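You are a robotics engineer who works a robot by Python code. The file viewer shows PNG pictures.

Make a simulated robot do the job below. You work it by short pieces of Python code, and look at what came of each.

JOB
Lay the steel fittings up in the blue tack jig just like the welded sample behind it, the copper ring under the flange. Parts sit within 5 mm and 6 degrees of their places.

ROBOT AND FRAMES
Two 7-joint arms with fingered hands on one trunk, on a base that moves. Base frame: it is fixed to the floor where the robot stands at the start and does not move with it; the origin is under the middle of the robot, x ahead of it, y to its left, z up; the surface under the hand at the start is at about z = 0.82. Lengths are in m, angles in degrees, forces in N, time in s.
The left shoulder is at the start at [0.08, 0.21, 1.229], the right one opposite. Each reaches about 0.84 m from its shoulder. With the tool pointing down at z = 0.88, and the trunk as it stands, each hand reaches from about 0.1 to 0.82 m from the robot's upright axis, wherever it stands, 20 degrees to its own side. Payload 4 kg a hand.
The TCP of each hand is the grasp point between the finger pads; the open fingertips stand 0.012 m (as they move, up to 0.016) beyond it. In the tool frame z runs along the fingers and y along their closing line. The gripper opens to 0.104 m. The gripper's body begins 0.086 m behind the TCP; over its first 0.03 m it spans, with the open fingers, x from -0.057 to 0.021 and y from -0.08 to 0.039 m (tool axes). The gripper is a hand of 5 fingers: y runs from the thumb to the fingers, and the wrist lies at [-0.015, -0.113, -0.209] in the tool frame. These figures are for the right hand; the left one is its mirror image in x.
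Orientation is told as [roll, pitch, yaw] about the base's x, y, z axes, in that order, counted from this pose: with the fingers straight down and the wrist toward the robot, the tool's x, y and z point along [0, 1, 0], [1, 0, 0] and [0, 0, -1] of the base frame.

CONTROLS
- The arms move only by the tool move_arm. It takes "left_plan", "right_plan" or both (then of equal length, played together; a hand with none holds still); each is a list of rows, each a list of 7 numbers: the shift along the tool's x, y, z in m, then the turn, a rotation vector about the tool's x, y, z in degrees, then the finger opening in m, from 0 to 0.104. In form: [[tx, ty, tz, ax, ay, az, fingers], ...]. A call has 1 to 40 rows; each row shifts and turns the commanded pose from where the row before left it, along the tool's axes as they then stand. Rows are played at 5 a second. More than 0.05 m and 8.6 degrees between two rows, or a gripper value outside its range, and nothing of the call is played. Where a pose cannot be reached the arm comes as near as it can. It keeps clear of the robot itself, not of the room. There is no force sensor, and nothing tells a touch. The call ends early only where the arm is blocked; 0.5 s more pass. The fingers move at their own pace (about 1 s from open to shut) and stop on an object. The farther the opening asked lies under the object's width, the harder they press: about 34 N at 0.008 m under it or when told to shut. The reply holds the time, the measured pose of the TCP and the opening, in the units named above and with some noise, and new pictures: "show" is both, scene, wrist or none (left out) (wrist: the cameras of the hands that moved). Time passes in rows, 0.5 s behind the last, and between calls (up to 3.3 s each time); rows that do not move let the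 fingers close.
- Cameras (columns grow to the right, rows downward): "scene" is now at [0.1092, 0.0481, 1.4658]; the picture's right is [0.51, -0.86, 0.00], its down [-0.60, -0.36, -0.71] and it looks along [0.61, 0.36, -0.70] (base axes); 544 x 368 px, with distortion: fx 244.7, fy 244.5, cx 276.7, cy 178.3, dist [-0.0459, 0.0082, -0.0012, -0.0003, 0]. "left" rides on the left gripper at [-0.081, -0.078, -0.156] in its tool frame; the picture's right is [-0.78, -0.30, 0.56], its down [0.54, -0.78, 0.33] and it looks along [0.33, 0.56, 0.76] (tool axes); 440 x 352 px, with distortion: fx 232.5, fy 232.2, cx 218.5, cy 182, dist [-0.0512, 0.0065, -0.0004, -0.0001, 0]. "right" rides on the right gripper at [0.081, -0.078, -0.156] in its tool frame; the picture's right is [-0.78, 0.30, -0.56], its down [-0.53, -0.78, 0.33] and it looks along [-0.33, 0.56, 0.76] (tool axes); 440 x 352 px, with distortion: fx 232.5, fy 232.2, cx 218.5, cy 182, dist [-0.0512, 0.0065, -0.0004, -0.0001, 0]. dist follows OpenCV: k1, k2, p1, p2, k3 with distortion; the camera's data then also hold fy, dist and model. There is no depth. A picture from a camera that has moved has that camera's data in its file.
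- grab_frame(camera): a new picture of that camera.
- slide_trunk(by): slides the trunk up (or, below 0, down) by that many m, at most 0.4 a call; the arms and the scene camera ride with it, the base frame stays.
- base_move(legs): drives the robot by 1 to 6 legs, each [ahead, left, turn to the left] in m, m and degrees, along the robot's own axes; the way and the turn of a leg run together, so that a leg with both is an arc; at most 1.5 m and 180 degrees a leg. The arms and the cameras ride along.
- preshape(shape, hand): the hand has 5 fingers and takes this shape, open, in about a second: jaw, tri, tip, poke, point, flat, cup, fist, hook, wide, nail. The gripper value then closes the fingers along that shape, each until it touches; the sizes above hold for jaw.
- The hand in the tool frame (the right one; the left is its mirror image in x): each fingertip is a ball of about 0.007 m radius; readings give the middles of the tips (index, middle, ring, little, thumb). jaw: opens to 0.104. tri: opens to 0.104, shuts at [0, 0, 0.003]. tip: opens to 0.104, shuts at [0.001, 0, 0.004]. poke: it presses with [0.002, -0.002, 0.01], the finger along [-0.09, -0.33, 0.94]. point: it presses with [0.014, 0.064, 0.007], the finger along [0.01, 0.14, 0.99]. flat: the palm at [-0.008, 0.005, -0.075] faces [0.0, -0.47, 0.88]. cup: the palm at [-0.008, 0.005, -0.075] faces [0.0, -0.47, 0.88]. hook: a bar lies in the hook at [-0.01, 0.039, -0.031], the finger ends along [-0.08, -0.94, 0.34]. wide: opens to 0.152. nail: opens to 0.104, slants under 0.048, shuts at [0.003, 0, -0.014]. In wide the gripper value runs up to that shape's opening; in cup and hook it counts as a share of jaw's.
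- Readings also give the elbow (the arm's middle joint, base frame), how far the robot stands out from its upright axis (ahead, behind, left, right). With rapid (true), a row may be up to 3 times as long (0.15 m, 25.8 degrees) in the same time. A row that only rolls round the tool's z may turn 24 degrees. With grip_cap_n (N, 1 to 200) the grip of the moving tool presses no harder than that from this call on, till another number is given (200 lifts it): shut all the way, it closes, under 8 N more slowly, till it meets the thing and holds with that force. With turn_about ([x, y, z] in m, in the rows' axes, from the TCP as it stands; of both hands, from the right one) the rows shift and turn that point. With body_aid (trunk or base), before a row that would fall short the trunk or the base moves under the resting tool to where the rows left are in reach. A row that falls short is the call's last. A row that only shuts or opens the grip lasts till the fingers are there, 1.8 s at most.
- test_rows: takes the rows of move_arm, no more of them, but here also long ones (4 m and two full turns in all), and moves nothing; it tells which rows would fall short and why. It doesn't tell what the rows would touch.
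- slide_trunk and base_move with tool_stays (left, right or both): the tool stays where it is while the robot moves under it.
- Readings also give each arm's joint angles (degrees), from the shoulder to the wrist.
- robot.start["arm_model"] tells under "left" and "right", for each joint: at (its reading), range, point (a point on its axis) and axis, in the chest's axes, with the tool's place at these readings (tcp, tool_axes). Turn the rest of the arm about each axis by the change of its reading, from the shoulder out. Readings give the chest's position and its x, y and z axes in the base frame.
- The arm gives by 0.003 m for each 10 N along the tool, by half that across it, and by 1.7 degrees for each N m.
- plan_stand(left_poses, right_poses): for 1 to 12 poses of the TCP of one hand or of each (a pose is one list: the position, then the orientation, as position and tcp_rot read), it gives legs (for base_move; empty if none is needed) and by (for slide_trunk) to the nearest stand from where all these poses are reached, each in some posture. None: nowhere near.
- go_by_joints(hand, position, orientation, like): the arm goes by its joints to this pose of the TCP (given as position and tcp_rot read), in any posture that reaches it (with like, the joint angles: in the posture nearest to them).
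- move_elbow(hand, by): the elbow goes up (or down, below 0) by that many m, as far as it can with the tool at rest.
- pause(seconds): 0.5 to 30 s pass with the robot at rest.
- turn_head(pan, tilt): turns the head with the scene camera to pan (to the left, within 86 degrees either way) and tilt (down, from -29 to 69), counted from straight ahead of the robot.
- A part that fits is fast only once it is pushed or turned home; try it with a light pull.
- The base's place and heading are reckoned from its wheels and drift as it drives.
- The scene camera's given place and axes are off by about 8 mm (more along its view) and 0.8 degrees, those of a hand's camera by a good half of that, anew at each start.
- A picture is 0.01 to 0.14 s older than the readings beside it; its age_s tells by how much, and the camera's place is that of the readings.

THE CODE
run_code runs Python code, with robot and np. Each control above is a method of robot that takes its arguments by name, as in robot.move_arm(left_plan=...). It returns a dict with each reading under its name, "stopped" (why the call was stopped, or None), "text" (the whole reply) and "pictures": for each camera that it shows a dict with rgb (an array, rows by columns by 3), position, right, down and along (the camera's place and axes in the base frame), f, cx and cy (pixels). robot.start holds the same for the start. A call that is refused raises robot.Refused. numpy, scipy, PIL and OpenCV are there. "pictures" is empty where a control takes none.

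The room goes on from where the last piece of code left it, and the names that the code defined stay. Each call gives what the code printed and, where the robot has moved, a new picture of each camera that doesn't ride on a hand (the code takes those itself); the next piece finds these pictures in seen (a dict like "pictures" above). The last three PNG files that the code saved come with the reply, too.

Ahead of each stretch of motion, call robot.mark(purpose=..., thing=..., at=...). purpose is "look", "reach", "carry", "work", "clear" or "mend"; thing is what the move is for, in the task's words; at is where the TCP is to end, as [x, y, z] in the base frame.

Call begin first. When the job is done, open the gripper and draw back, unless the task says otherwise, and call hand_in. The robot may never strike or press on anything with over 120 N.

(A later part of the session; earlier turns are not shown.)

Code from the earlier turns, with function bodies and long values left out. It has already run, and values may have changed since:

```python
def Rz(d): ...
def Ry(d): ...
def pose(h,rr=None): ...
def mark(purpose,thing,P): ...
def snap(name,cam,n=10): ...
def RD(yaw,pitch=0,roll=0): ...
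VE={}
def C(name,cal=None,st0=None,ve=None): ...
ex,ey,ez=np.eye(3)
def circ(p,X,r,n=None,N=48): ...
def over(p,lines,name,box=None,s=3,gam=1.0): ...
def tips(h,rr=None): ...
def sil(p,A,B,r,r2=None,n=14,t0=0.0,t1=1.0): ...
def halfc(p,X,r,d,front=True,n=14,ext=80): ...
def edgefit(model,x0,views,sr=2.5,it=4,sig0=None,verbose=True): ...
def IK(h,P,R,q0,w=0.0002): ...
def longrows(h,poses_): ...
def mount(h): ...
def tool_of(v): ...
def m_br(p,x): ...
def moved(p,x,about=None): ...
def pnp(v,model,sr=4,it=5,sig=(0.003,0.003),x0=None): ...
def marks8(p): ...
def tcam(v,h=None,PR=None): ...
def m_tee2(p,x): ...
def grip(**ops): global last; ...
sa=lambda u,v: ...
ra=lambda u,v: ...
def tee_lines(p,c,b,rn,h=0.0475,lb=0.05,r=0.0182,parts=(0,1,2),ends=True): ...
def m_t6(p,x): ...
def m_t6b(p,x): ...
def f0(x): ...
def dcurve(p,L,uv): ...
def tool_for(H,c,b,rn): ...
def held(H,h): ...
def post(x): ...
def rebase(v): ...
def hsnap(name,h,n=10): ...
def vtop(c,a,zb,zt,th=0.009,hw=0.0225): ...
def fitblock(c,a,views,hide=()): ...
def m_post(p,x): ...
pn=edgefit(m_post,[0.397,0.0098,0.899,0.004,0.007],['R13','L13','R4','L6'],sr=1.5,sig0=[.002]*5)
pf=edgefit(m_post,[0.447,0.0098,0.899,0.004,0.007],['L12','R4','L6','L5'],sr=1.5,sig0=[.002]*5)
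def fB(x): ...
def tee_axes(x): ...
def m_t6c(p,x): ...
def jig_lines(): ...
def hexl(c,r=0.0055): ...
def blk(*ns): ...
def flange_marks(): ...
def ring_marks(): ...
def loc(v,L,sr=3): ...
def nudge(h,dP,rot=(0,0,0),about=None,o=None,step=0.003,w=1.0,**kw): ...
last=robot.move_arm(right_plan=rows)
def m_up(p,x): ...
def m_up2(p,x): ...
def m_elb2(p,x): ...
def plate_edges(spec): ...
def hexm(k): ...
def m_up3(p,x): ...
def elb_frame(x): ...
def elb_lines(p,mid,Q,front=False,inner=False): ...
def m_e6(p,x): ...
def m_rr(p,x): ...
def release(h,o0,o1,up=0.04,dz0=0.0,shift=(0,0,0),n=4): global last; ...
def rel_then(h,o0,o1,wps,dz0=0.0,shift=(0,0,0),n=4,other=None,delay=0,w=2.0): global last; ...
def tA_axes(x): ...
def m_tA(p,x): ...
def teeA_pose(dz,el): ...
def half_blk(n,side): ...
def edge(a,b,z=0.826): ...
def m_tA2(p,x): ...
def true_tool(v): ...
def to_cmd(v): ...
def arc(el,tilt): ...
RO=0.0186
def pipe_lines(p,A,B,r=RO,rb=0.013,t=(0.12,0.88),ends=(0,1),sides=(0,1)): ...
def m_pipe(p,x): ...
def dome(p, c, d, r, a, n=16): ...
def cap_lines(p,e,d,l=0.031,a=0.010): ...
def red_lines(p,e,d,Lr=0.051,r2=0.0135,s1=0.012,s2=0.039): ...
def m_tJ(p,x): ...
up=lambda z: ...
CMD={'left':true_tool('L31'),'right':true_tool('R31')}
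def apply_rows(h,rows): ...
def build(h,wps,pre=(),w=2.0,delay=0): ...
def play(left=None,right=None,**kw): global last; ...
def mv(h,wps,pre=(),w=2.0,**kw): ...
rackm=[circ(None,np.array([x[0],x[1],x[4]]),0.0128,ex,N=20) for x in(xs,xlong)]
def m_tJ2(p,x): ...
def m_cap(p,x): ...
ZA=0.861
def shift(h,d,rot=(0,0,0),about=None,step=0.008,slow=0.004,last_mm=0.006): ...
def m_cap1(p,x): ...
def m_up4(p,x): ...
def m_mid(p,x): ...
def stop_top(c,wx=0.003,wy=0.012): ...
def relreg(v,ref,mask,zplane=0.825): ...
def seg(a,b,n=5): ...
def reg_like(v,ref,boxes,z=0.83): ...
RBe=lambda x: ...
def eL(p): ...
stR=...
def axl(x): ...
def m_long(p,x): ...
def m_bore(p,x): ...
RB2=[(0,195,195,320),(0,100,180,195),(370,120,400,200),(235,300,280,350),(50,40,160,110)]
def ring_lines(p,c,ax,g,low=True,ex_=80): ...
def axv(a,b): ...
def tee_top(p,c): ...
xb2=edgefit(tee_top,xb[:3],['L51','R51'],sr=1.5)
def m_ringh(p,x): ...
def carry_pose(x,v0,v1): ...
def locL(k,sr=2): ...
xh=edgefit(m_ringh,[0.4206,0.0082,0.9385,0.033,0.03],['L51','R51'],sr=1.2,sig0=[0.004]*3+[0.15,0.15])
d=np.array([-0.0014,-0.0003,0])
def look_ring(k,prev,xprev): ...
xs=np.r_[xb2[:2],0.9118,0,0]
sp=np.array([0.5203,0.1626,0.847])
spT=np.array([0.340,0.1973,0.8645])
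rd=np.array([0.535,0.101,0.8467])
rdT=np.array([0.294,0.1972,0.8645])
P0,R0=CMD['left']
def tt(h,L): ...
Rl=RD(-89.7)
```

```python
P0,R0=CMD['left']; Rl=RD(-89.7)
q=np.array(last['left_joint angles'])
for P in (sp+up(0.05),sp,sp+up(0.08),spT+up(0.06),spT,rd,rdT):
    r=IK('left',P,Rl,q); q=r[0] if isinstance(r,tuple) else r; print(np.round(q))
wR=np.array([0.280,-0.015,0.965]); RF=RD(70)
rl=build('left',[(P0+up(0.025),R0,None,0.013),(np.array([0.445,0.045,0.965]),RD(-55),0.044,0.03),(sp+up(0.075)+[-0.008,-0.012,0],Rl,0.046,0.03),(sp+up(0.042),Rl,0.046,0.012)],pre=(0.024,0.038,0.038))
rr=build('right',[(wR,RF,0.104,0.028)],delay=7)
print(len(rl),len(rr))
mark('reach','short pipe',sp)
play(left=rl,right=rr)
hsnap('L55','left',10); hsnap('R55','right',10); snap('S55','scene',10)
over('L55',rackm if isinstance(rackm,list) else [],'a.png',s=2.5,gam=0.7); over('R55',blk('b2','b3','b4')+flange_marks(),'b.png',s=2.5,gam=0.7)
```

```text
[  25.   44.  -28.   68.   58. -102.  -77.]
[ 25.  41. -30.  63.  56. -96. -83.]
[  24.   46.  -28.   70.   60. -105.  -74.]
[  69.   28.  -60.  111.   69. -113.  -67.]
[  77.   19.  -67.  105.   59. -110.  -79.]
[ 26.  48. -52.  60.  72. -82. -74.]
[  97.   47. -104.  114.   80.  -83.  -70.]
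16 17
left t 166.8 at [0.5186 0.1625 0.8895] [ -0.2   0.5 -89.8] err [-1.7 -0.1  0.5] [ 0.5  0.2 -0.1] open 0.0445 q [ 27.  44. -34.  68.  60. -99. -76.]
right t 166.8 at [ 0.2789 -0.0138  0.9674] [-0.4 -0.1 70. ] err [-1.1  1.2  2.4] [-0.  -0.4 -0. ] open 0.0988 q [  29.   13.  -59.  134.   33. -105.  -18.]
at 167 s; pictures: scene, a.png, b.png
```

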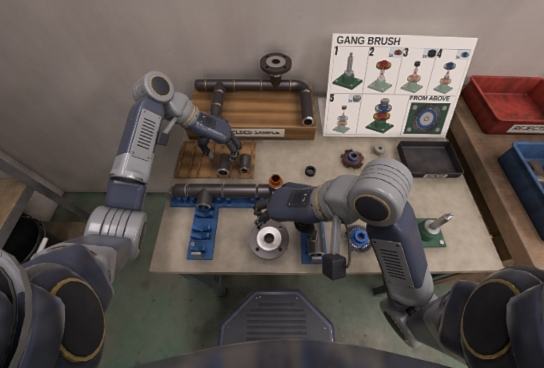

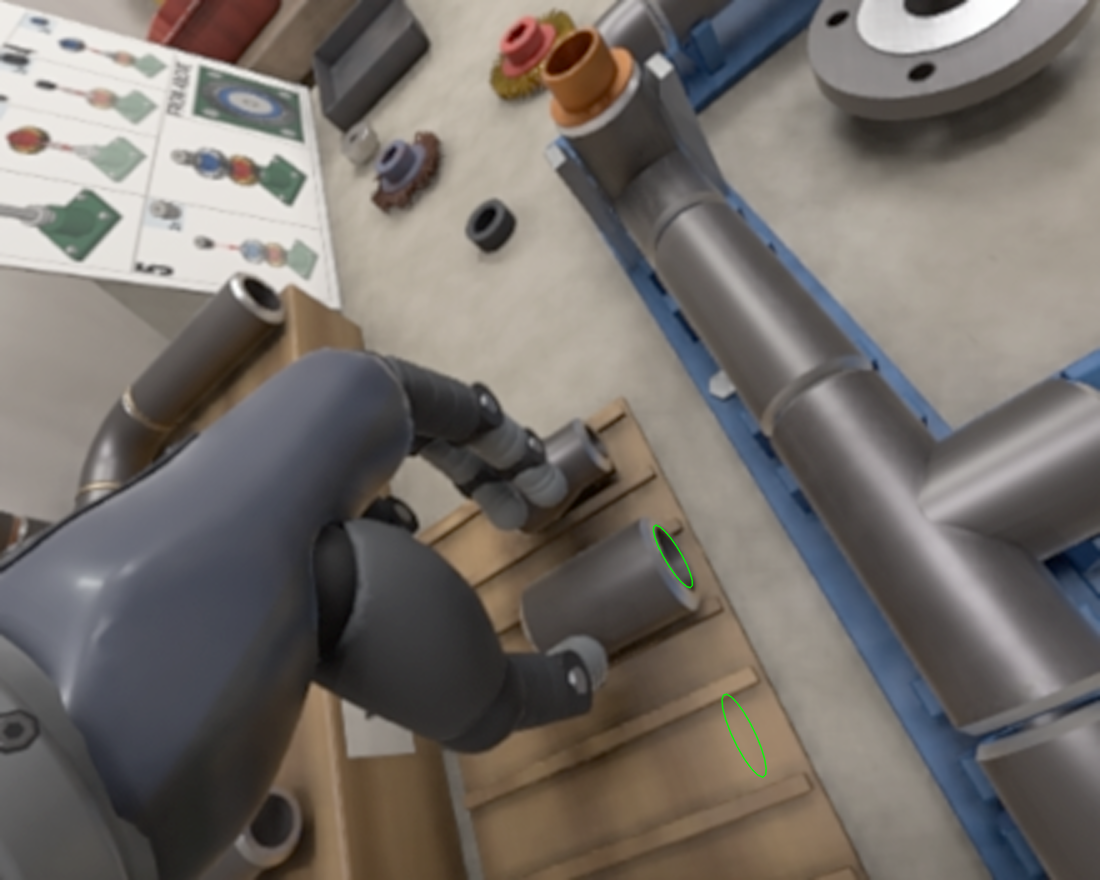

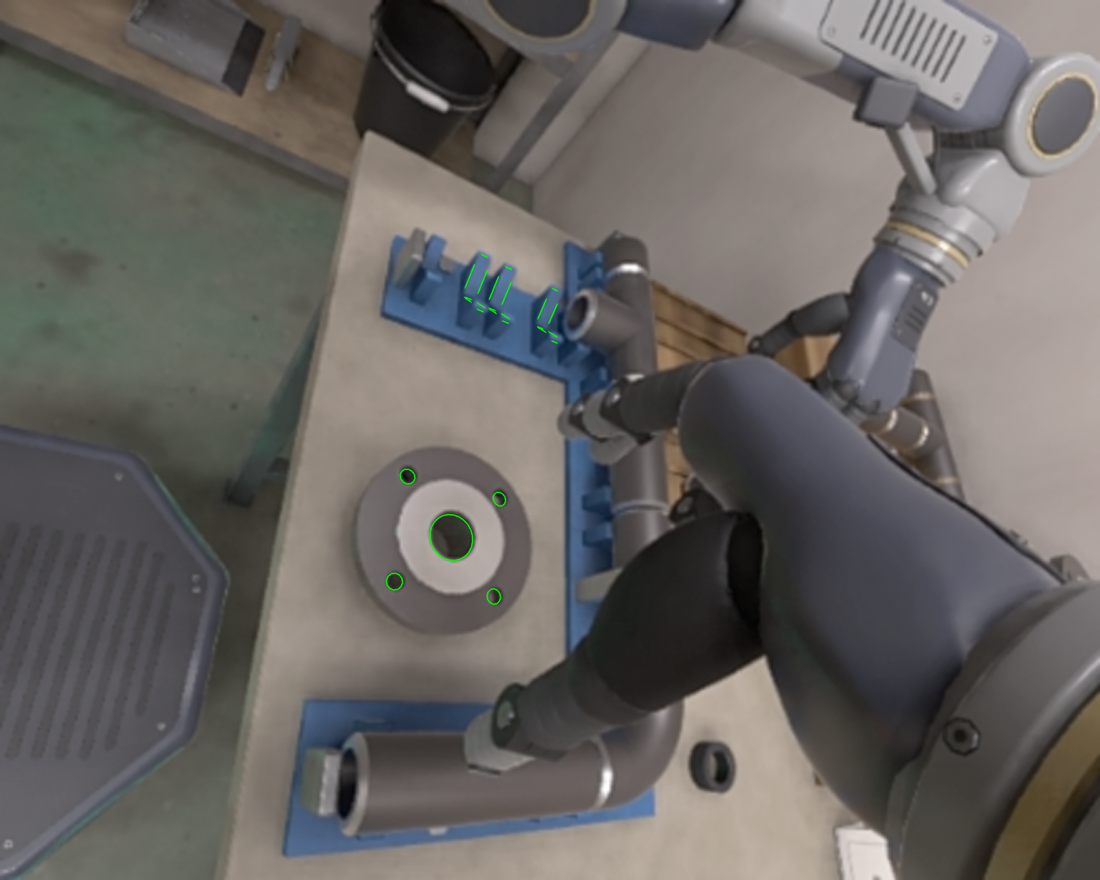

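```python
def locT(v,L,sr=2.5,sig=(0.001,0.0005)):
    VE.pop(v,None); VE[v]=pnp(v,(L if callable(L) else (lambda p:L)),sr=sr,sig=sig)
locT('R55',blk('b2','b3','b4')+flange_marks()+m_post(None,stR),sig=(0.001,0.001))
ringTop=np.r_[xb2[:2],0.9275]
locT('L55',lambda p:[circ(p,ringTop,0.0102,ez,N=20)]+m_post(None,pn)+m_post(None,pf)+flange_marks()[3:5]+rackm[:1] if False else [circ(p,ringTop,0.0102,ez,N=20)]+m_post(None,pn)+flange_marks()[3:5]+hexm('hexM')+sil(p,[0.4219,0.07,0.8612],[0.4217,0.14,0.8612],RO,n=8))
xs=edgefit(lambda p,x:pipe_lines(p,*axl(x)[:2],ends=(0,1),t=(0.1,0.6))+[halfc(p,axl(x)[0]+0.003*axl(x)[2],RO,axl(x)[2],ext=60)],[0.5203,0.1626,0.8435,0.005,0,0.06],['L55','R_a','R48'],sr=2,sig0=[0.003,0.003,0.001,0.03,0.005,0.002])
print(axl(xs),np.degrees(xs[3:5]),true_tool('L55')[0],CMD['left'][0])
def m_end(p,x): return [circ(p,x[:3],0.0126,ex,N=24),halfc(p,x[:3]+0.0031*ex,RO,ex,ext=70)]
eT=edgefit(m_end,[0.371,0.1975,0.861],['R55','L48','S55'],sr=2,sig0=[0.003,0.002,0.002])
stL=edgefit(lambda p,x:m_post(p,x),[0.2515,0.197,0.860,0.003,0.011],['R55','S55'],sr=2,sig0=[0.003,0.003,0.002,0.0005,0.002])
over('L55',pipe_lines(C('L55'),*axl(xs)[:2])+hexm('hexM'),'a.png',box=(170,120,330,290),s=6,gam=0.7)
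over('R55',m_end(C('R55'),eT)+m_post(None,stL)+blk('b2','b3','b4'),'b.png',box=(145,80,265,160),s=9,gam=0.7)
over('S55',m_end(C('S55'),eT)+m_post(None,stL)+blk('b2','b3','b4'),'c.png',box=(170,185,240,265),s=11,gam=0.7)
```

```text
R55 shift mm [-0.3  0.3 -2.4] turn [ 0.   -0.01 -0.21]
L55 shift mm [ 2.  -1.7 -2.1] turn [-0.01  0.43 -0.01]
[ 0.5197  0.1628  0.8421  0.0125 -0.0035  0.0602] mad 0.19
(array([0.4897, 0.1624, 0.842 ]), array([0.5498, 0.1632, 0.8422]), array([0.9999, 0.0125, 0.0035])) [ 0.7169 -0.199 ] [0.5194 0.1608 0.8868] [0.5203 0.1626 0.889 ]
[0.3716 0.197  0.8606] mad 0.15
[0.2511 0.1955 0.8608 0.0033 0.0118] mad 0.11
at 167 s; pictures: a.png, b.png, c.png
```

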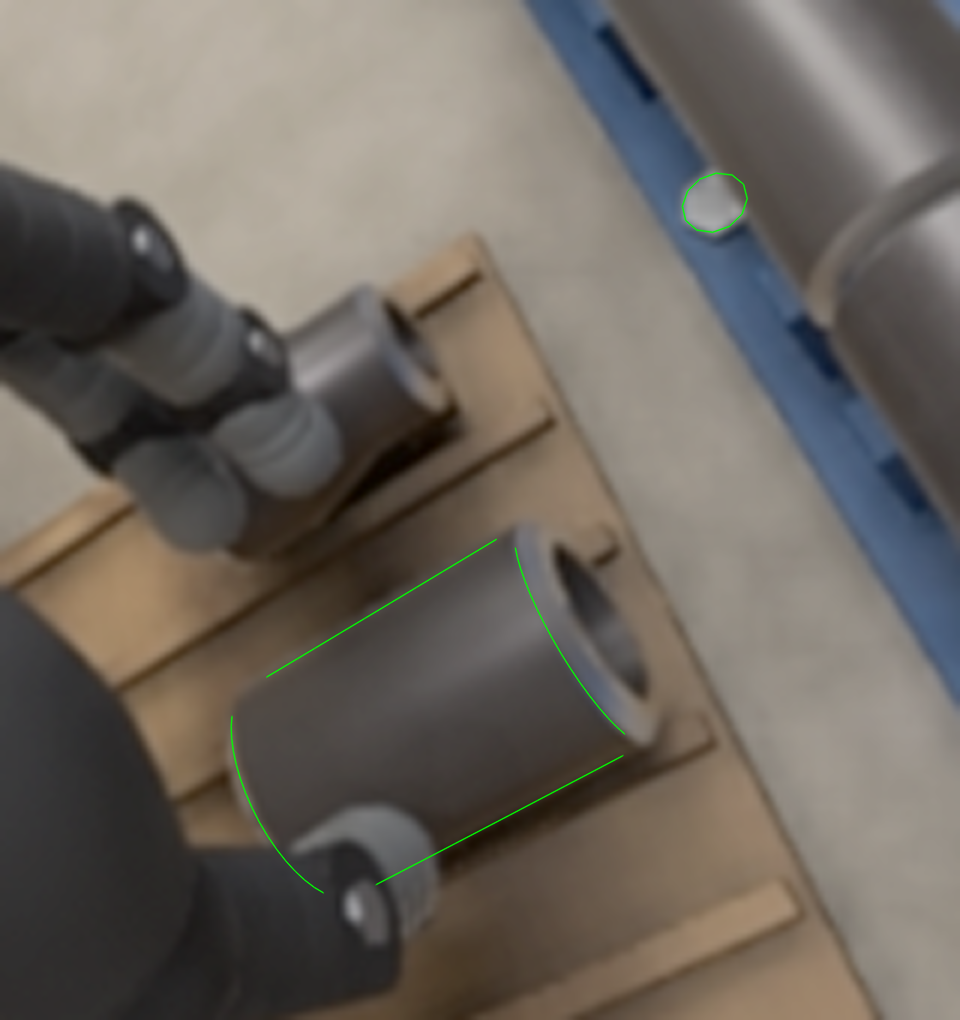

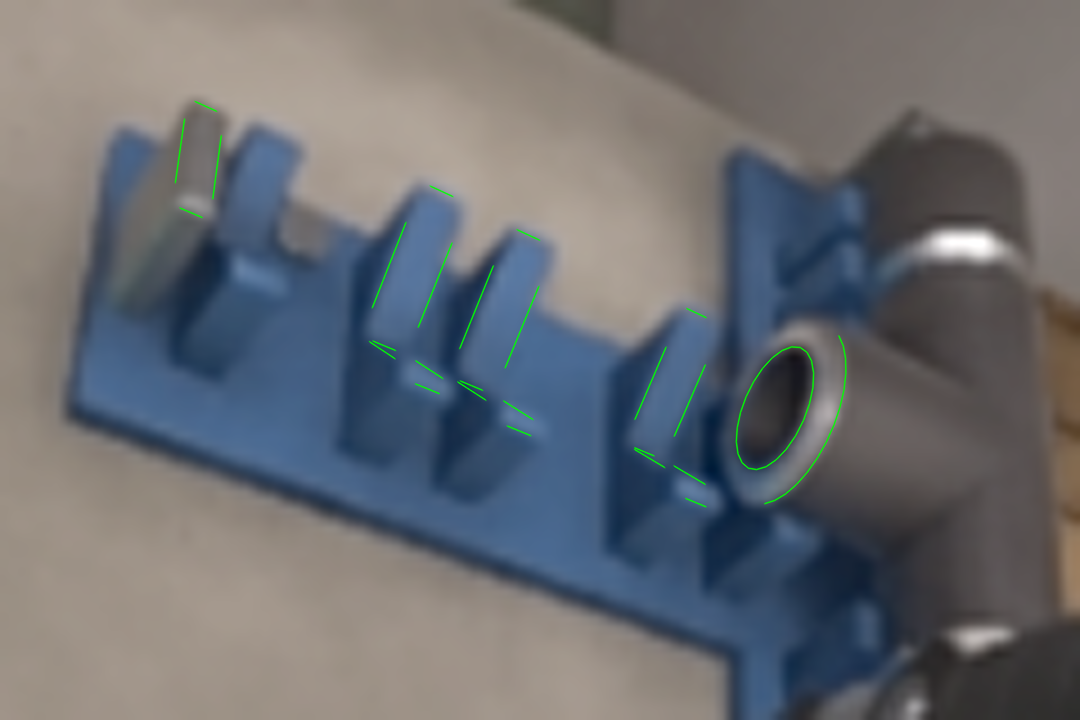

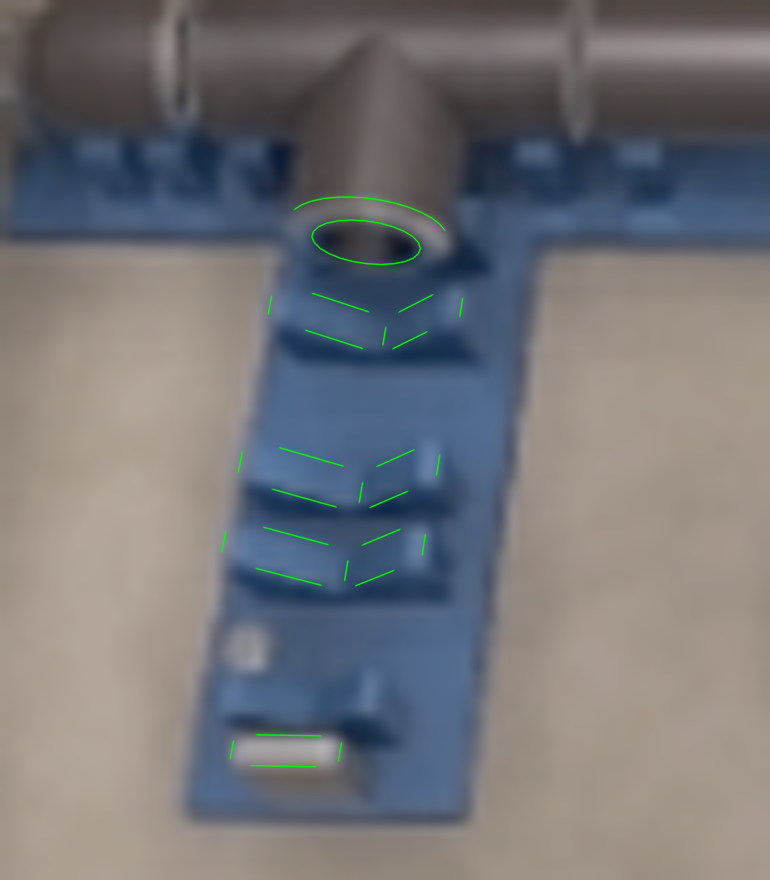

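```python
gS=np.array([0.5205,0.1633,0.8468])
mark('reach','short pipe',gS)
mv('left',[(gS+up(0.025),Rl,None,0.012),(gS+up(0.006),Rl,None,0.01),(gS,Rl,None,0.004)],w=1.2)
hsnap('L56','left',10); print(tips('left'))
x_=edgefit(lambda p,x:pipe_lines(p,*axl(x)[:2],ends=(0,),t=(0.1,0.4))+[circ(p,axl(x)[0],0.0126,axl(x)[2],N=24)],[0.5197,0.1628,0.8435,0.005,0,0.06],['L56'],sr=3,sig0=[0.003,0.003,0.0005,0.03,0.002,0.0002])
print(x_[:3]-pose('left')[0])
over('L56',pipe_lines(C('L56'),*axl(x_)[:2]),'a.png',box=(150,130,330,300),s=5,gam=0.7)
```

```text
left t 168.6 at [0.519  0.163  0.8474] [ -0.2   0.4 -89.8] err [-1.5 -0.3  0.6] [ 0.4  0.2 -0.1] open 0.0441 q [ 28.  42. -36.  64.  60. -94. -81.]
[[0.5109 0.1323 0.8433]
 [0.5283 0.1352 0.8432]
 [0.5441 0.1692 0.9026]
 [0.5553 0.1707 0.9092]
 [0.5187 0.1938 0.8443]]
[ 0.5197  0.1635  0.8436  0.0131 -0.0005  0.06  ] mad 0.18
[ 0.0007  0.0005 -0.0038]
at 169 s; pictures: scene, a.png
```

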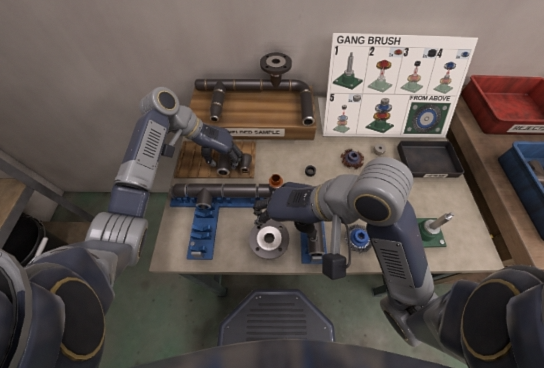

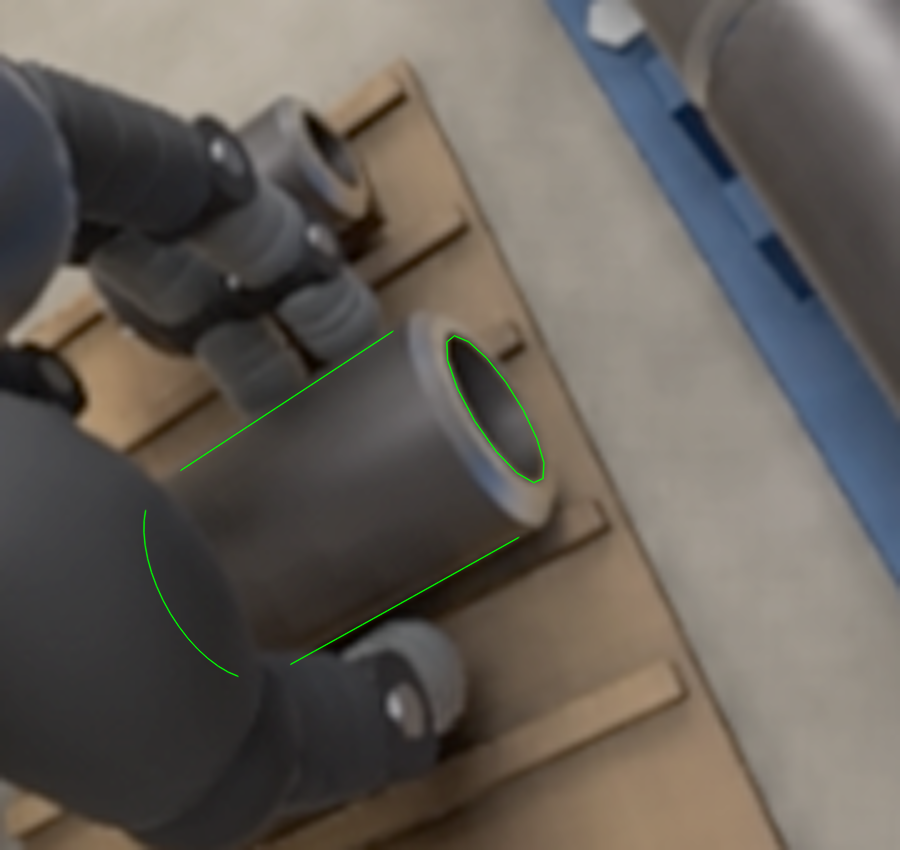

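```python
play(left=[[0,0,0,0,0,0,0.018]]); print(tips('left'))
spT=np.array([0.3391,0.1972,0.8648]); hv=spT+up(0.040)
assert 0.022<last['left_opening']<0.034
mark('carry','short pipe',spT)
mv('left',[(gS+up(0.012),Rl,None,0.007),(gS+up(0.055)+[-0.005,0.001,0],Rl,None,0.018),(np.array([0.485,0.170,0.926]),Rl,None,0.026),(np.array([0.385,0.190,0.926]),Rl,None,0.03),(hv+[0.004,0,0.013],Rl,None,0.018),(hv,Rl,None,0.008)])
print(tips('left'))
hsnap('L57','left',10); hsnap('R57','right',10); snap('S57','scene',10)
over('L57',blk('b3','b4')+m_post(None,stL)+flange_marks(),'a.png',s=2.5,gam=0.7); over('R57',blk('b2','b3','b4')+m_end(C('R57'),eT),'b.png',box=(145,40,285,160),s=8,gam=0.7)
```

```text
left t 169.7 at [0.5188 0.1644 0.8482] [ -0.3   0.5 -89.8] err [-1.7  1.1  1.4] [ 0.5  0.3 -0.1] open 0.0276 q [ 28.  42. -36.  64.  60. -94. -80.]
[[0.5098 0.141  0.8442]
 [0.5285 0.1419 0.8438]
 [0.5441 0.1705 0.9077]
 [0.5554 0.1709 0.9142]
 [0.5186 0.1873 0.8453]]
left t 173.2 at [0.3369 0.1972 0.9053] [ -0.2   0.5 -89.6] err [-2.2  0.   0.5] [0.5 0.2 0.1] open 0.0265 q [  79.   33.  -76.  110.   73. -104.  -66.]
[[0.328  0.1738 0.9013]
 [0.3467 0.1748 0.9009]
 [0.3616 0.2016 0.9705]
 [0.3743 0.2014 0.9753]
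 [0.3362 0.2224 0.9028]]
at 173 s; pictures: scene, a.png, b.png
```

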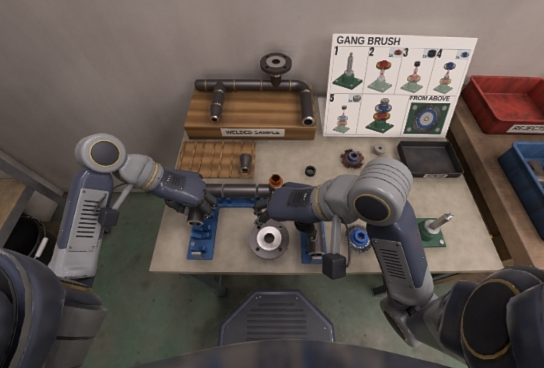

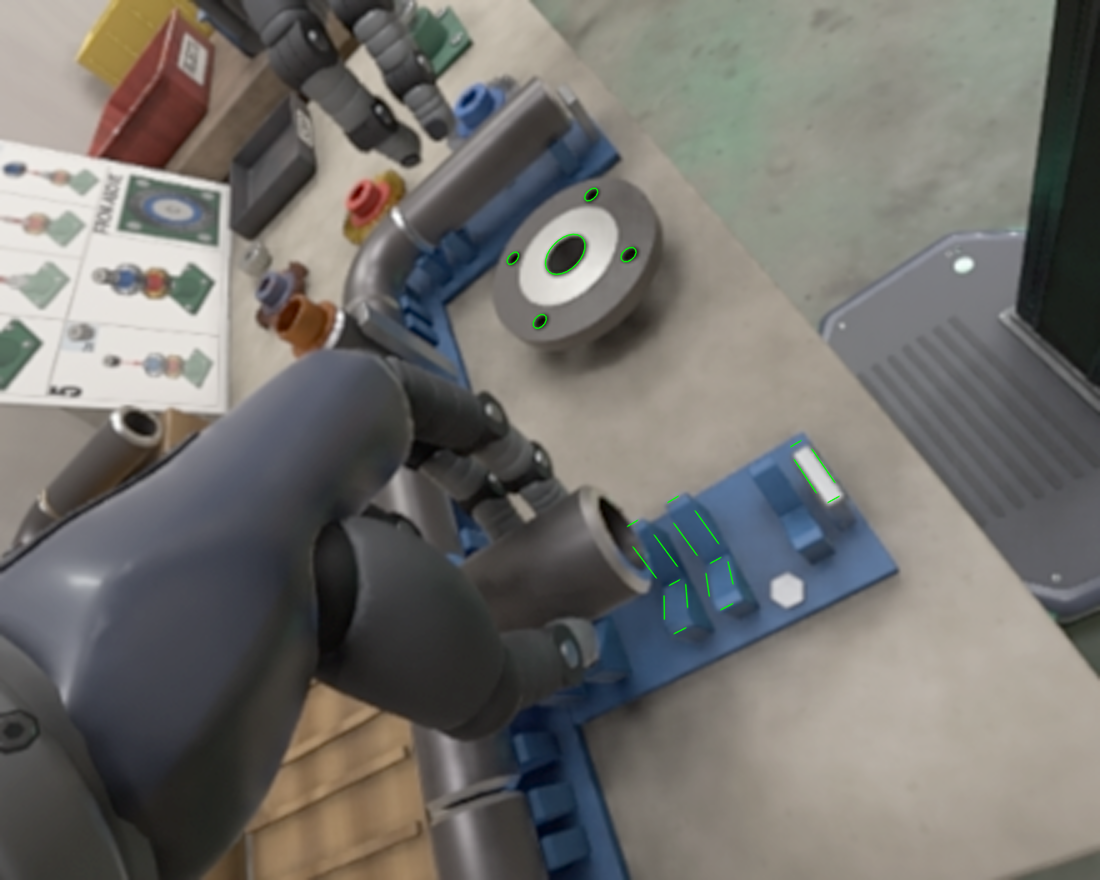

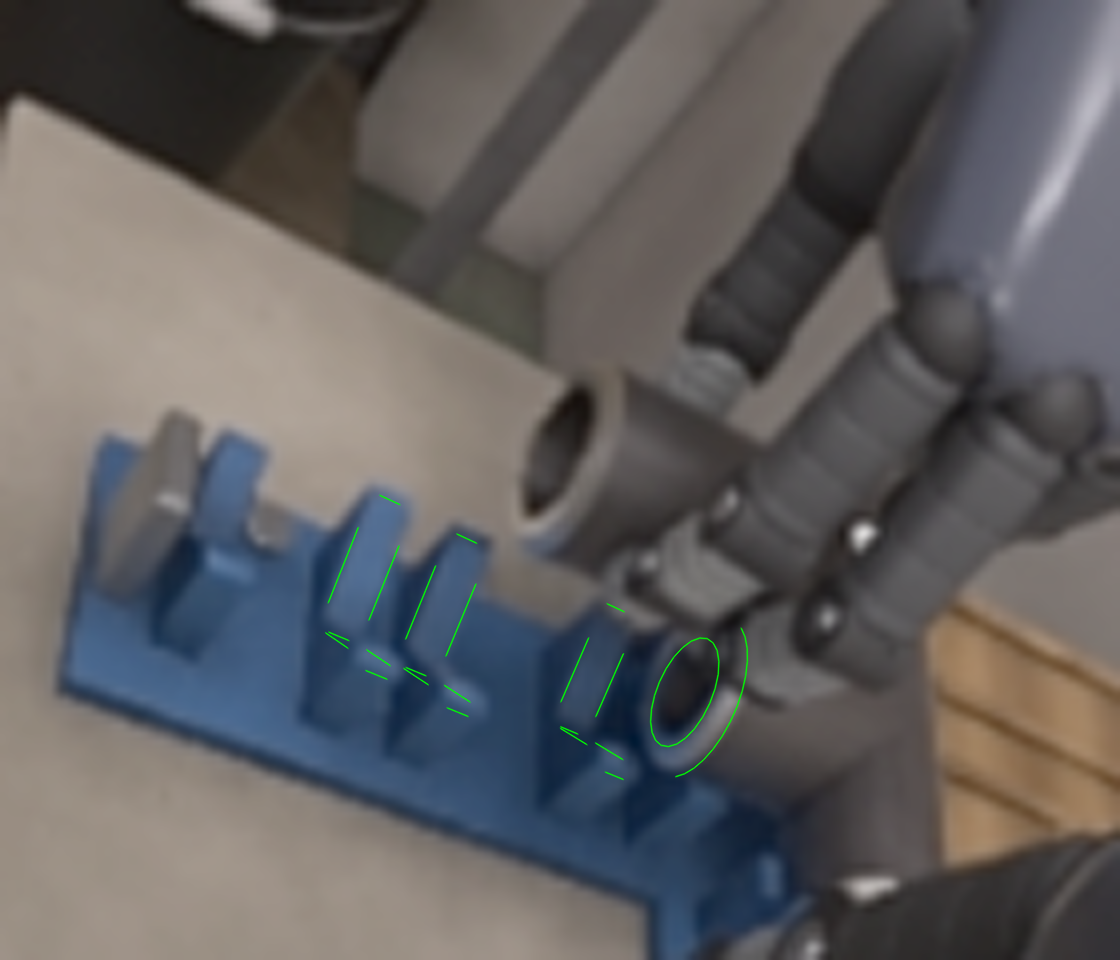

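```python
RB3=[(145,85,205,150),(135,175,215,260),(110,275,190,345),(270,290,300,325)]
reg_like('R57','R55',RB3)
locT('L57',blk('b4')+half_blk('b3',1)+m_post(None,stL)+flange_marks()+hexm('hexL'),sig=(0.001,0.0006))
def m_short(p,x):
    A,B,d=axl(x); L=[circ(p,A,0.0126,d,N=24),halfc(p,A+0.003*d,RO,d,ext=60)]
    return L+(sil(p,A,B,RO,n=10,t0=0.1,t1=0.75) if p['cam']=='left' else sil(p,A,B,RO,n=6,t0=0.1,t1=0.3))
xs1=edgefit(m_short,[0.338,0.1975,0.9012,0.005,0,0.06],['L57','R57','S57'],sr=2.5,sig0=[0.004]*3+[0.04,0.04,0.0002])
xs1=edgefit(m_short,xs1,['L57','R57','S57'],sr=1.2,sig0=[0.004]*3+[0.04,0.04,0.0002]); print(axl(xs1),np.degrees(xs1[3:5]))
stL2=edgefit(lambda p,x:m_post(p,x),stL,['R55','S55','L57'],sr=1.5,sig0=[0.003,0.003,0.002,0.0005,0.002])
x5=edgefit(lambda p,x:vtop(x[:2],ex,x[2],x[3],x[4],x[5]),[0.267,0.197,0.841,0.855,0.0095,0.018],['R55','L57'],sr=2.5,sig0=[0.003,0.002,0.004,0.004,0.001,0.004])
over('L57',m_short(C('L57'),xs1)+blk('b3','b4')+m_post(None,stL2)+vtop(x5[:2],ex,*x5[2:]),'a.png',box=(170,160,370,290),s=6,gam=0.7); over('R57',m_short(C('R57'),xs1)+blk('b2','b3','b4')+m_end(C('R57'),eT)+vtop(x5[:2],ex,*x5[2:]),'b.png',box=(145,60,285,160),s=8,gam=0.7)
```

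```text
R57 73 [-0.3  0.1 -2.2 -0.5  0.  -3.6] 0.061354339040185835
L57 shift mm [0.7 0.3 1.2] turn [-0.01 -0.   -0.14]
[ 0.3396  0.1977  0.9023  0.0055 -0.0337  0.06  ] mad 0.19
[ 0.3396  0.1977  0.9023  0.0058 -0.0325  0.06  ] mad 0.17
(array([0.3096, 0.1975, 0.9013]), array([0.3696, 0.1979, 0.9033]), array([0.9995, 0.0058, 0.0325])) [ 0.333  -1.8626]
[0.2515 0.1959 0.8604 0.0029 0.0119] mad 0.11
[0.2658 0.1966 0.8421 0.8553 0.0102 0.0181] mad 0.17
at 173 s; pictures: a.png, b.png
```

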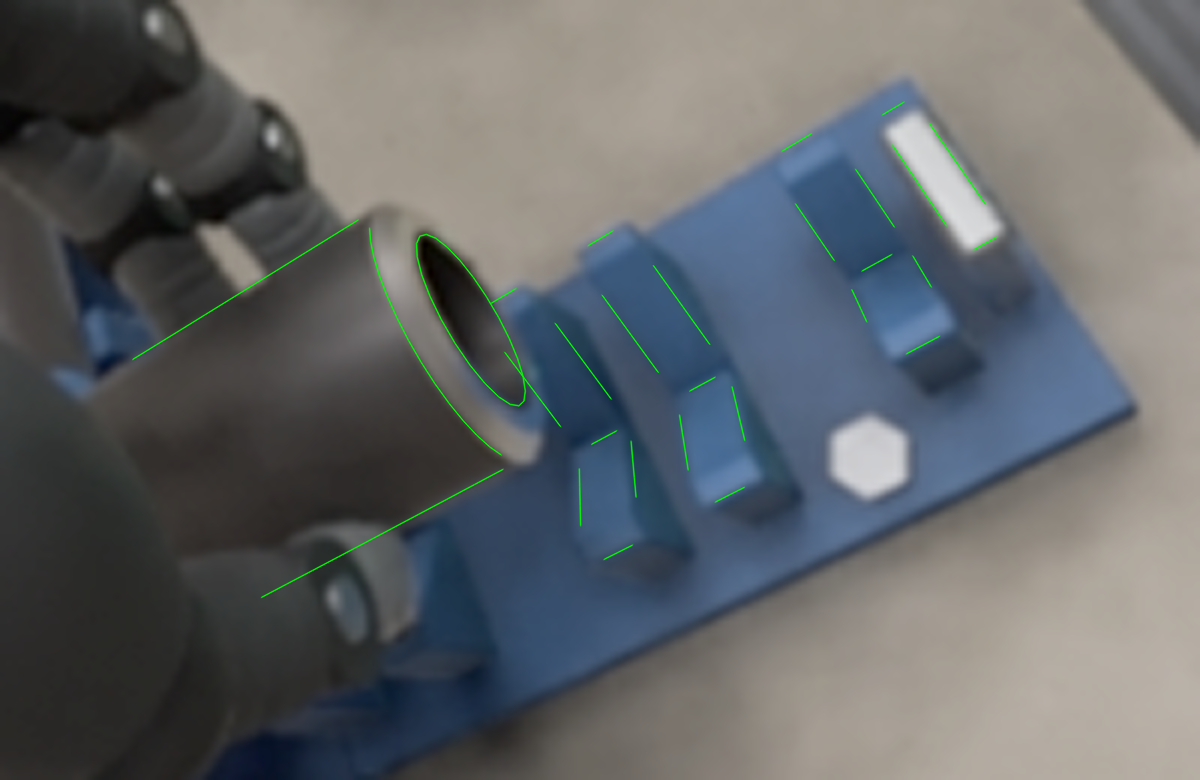

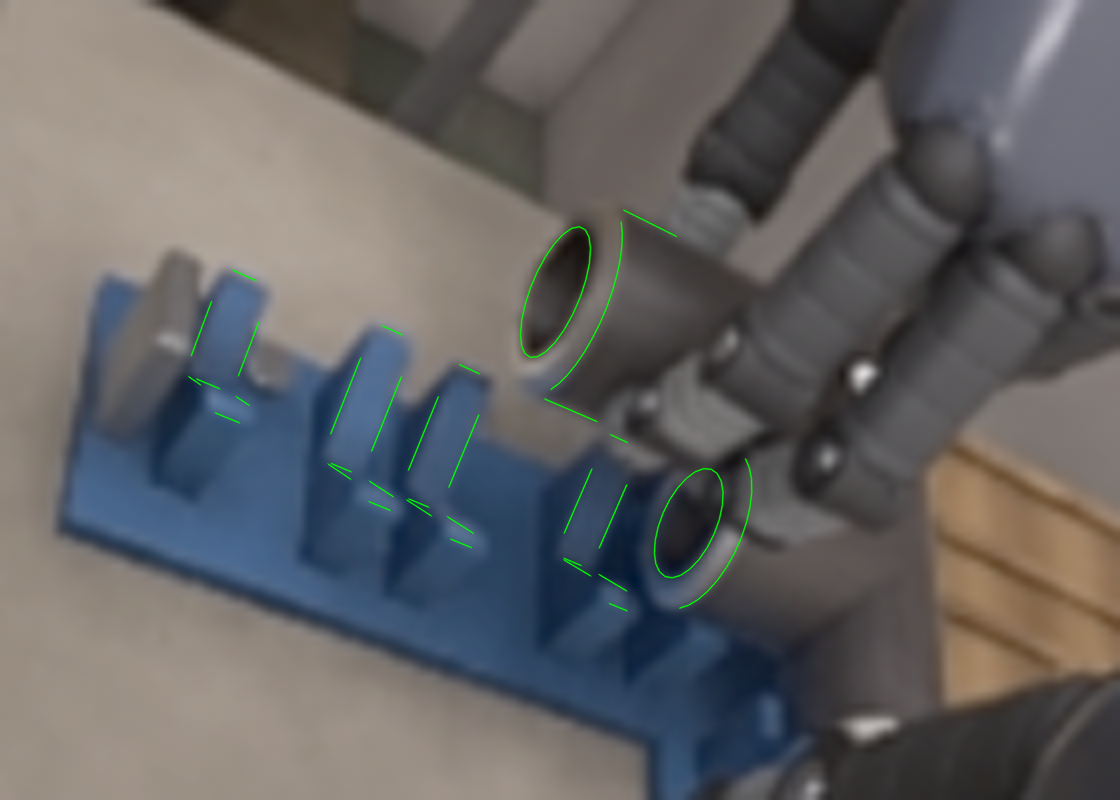

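```python
P0,R0=CMD['left']; Rn=Ry(1.2)@R0; dz=xs1[2]-ZA
mv('left',[(P0+[-0.0013,-0.0004,-0.008],Rn,None,0.005),(P0+[-0.0013,-0.0004,-0.022],Rn,None,0.007),(P0+[-0.0002,-0.0004,-dz+0.006],Rn,None,0.007),(P0+[0,-0.0004,-dz+0.0003],Rn,None,0.004)],w=1.2)
hsnap('L58','left',10); hsnap('R58','right',10); snap('S58','scene',10)
reg_like('R58','R55',RB3); b5L=vtop(x5[:2],ex,*x5[2:])
locT('L58',half_blk('b4',1)+b5L+m_post(None,stL2)+flange_marks(),sig=(0.001,0.0006))
xs2=edgefit(m_short,[0.3395,0.1973,0.8615,0.005,0,0.06],['L58','R58','S58'],sr=2.5,sig0=[0.004]*3+[0.04,0.04,0.0002]); print(axl(xs2),np.degrees(xs2[3:5]))
over('L58',m_short(C('L58'),xs2)+blk('b4')+m_post(None,stL2)+b5L,'a.png',box=(170,130,390,290),s=5,gam=0.7); over('R58',m_short(C('R58'),xs2)+blk('b4')+m_end(C('R58'),eT),'b.png',box=(145,60,285,160),s=8,gam=0.7)
```

```text
left t 175.2 at [0.3376 0.1969 0.8659] [ -1.3   0.4 -89.7] err [-1.5  0.1  2.1] [0.4 0.1 0. ] open 0.0265 q [ 84.  33. -84. 106.  71. -98. -71.]
R58 73 [-0.1  0.5 -2.3 -1.4  0.6 -4. ] 0.05051717042388759
L58 shift mm [-0.9  0.2  0.7] turn [-0.    0.   -0.01]
[ 0.3398  0.1971  0.8614 -0.0221 -0.0011  0.06  ] mad 0.21
(array([0.3098, 0.1978, 0.8614]), array([0.3698, 0.1965, 0.8615]), array([ 0.9998, -0.0221,  0.0011])) [-1.2658 -0.0635]
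at 175 s; pictures: scene, a.png, b.png
```

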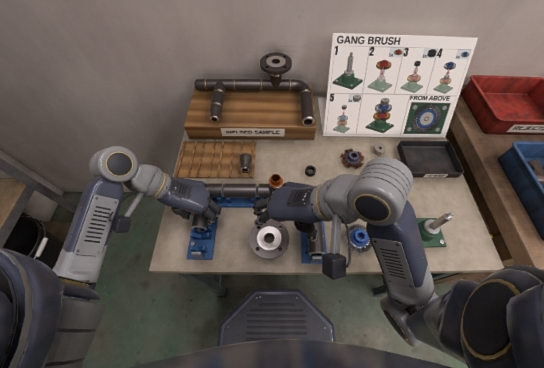

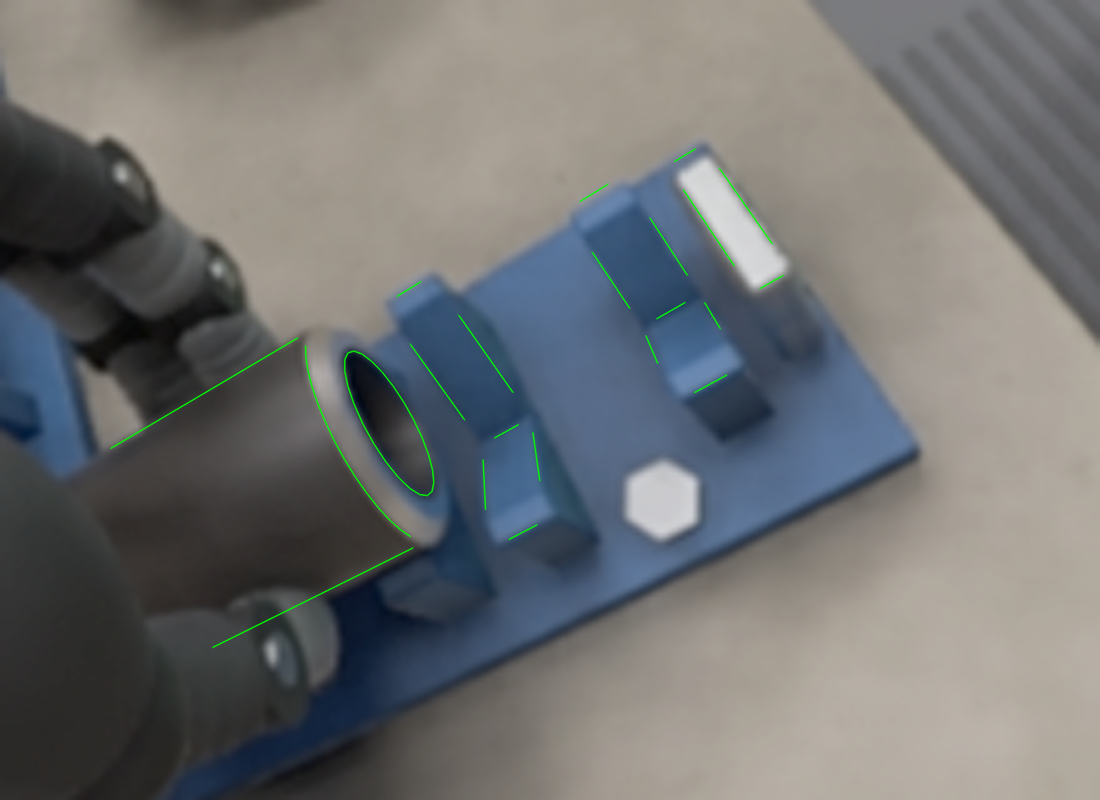

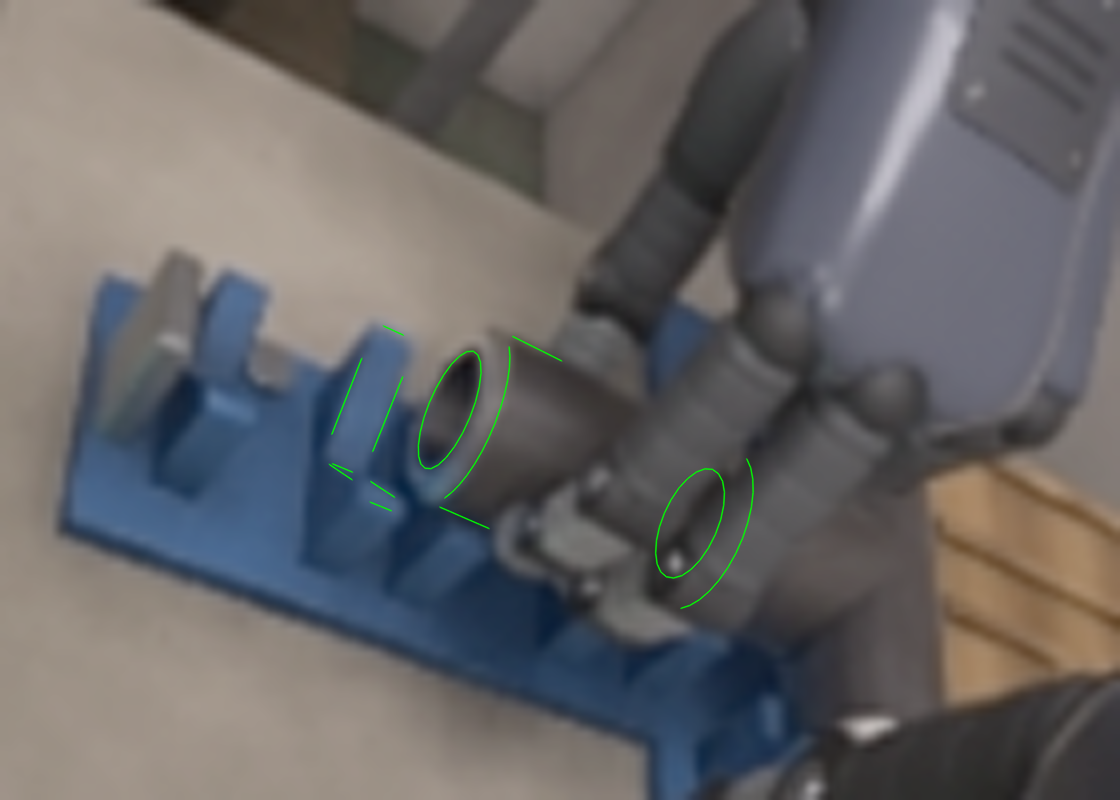

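```python
P0,R0=CMD['left']; gD=np.array([0.5358,0.1015,0.8472])
mark('clear','short pipe',P0+up(0.045))
rl=build('left',[(P0+up(0.02),R0,None,0.012),(P0+up(0.048)+[0.008,-0.003,0],Rl,None,0.022),(np.array([0.41,0.165,0.922]),Rl,None,0.035),(gD+[-0.022,0.01,0.068],Rl,None,0.03),(gD+up(0.042),Rl,None,0.013)],pre=(0.03,0.038,0.046,0.046))
play(left=rl[:8]) if False else None
mark('reach','reducer',gD)
play(left=rl)
hsnap('L59','left',10); hsnap('R59','right',10); snap('S59','scene',10)
locT('L59',lambda p:[circ(p,ringTop,0.0102,ez,N=20)]+m_post(None,pf)+hexm('hexM')+sil(p,[0.4219,0.07,0.8612],[0.4217,0.14,0.8612],RO,n=8),sig=(0.001,0.0004))
def dvec(a,b): return Rz(np.degrees(a))@Ry(np.degrees(b))@ex
def m_red(p,x):
    d=-dvec(x[3],x[4]); L=red_lines(p,x[:3],d,x[5],x[6],x[7],x[8]); return L
xd=edgefit(m_red,[0.550,0.101,0.8432,0,0,0.051,0.0135,0.012,0.039],['L59','L42','R_a','R48','S59'],sr=2,sig0=[0.003]*3+[0.05,0.1,0.002,0.001,0.003,0.003]); print(np.degrees(xd[3:5]))
print(true_tool('L59')[0],CMD['left'][0])
over('L59',m_red(C('L59'),xd)+hexm('hexM'),'a.png',box=(170,140,330,290),s=6,gam=0.7); over('L42',m_red(C('L42'),xd),'b.png',box=(165,75,255,155),s=10,gam=0.7); over('R48',m_red(C('R48'),xd),'c.png',box=(205,80,255,125),s=16,gam=0.7)
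```

```text
left t 179.5 at [0.5341 0.0997 0.8877] [ -0.3   0.3 -89.7] err [-1.7 -1.8 -1.5] [0.3 0.3 0. ] open 0.0467 q [ 30.  56. -62.  65.  81. -82. -66.]
L59 shift mm [-0.3  0.5  0.6] turn [-0.01 -0.   -0.01]
[ 0.5502  0.0992  0.8417 -0.0009 -0.0032  0.0513  0.0138  0.0173  0.0353] mad 0.24
[-0.0499 -0.1846]
[0.5338 0.1001 0.8883] [0.5358 0.1015 0.8892]
at 180 s; pictures: scene, a.png, b.png, c.png
```

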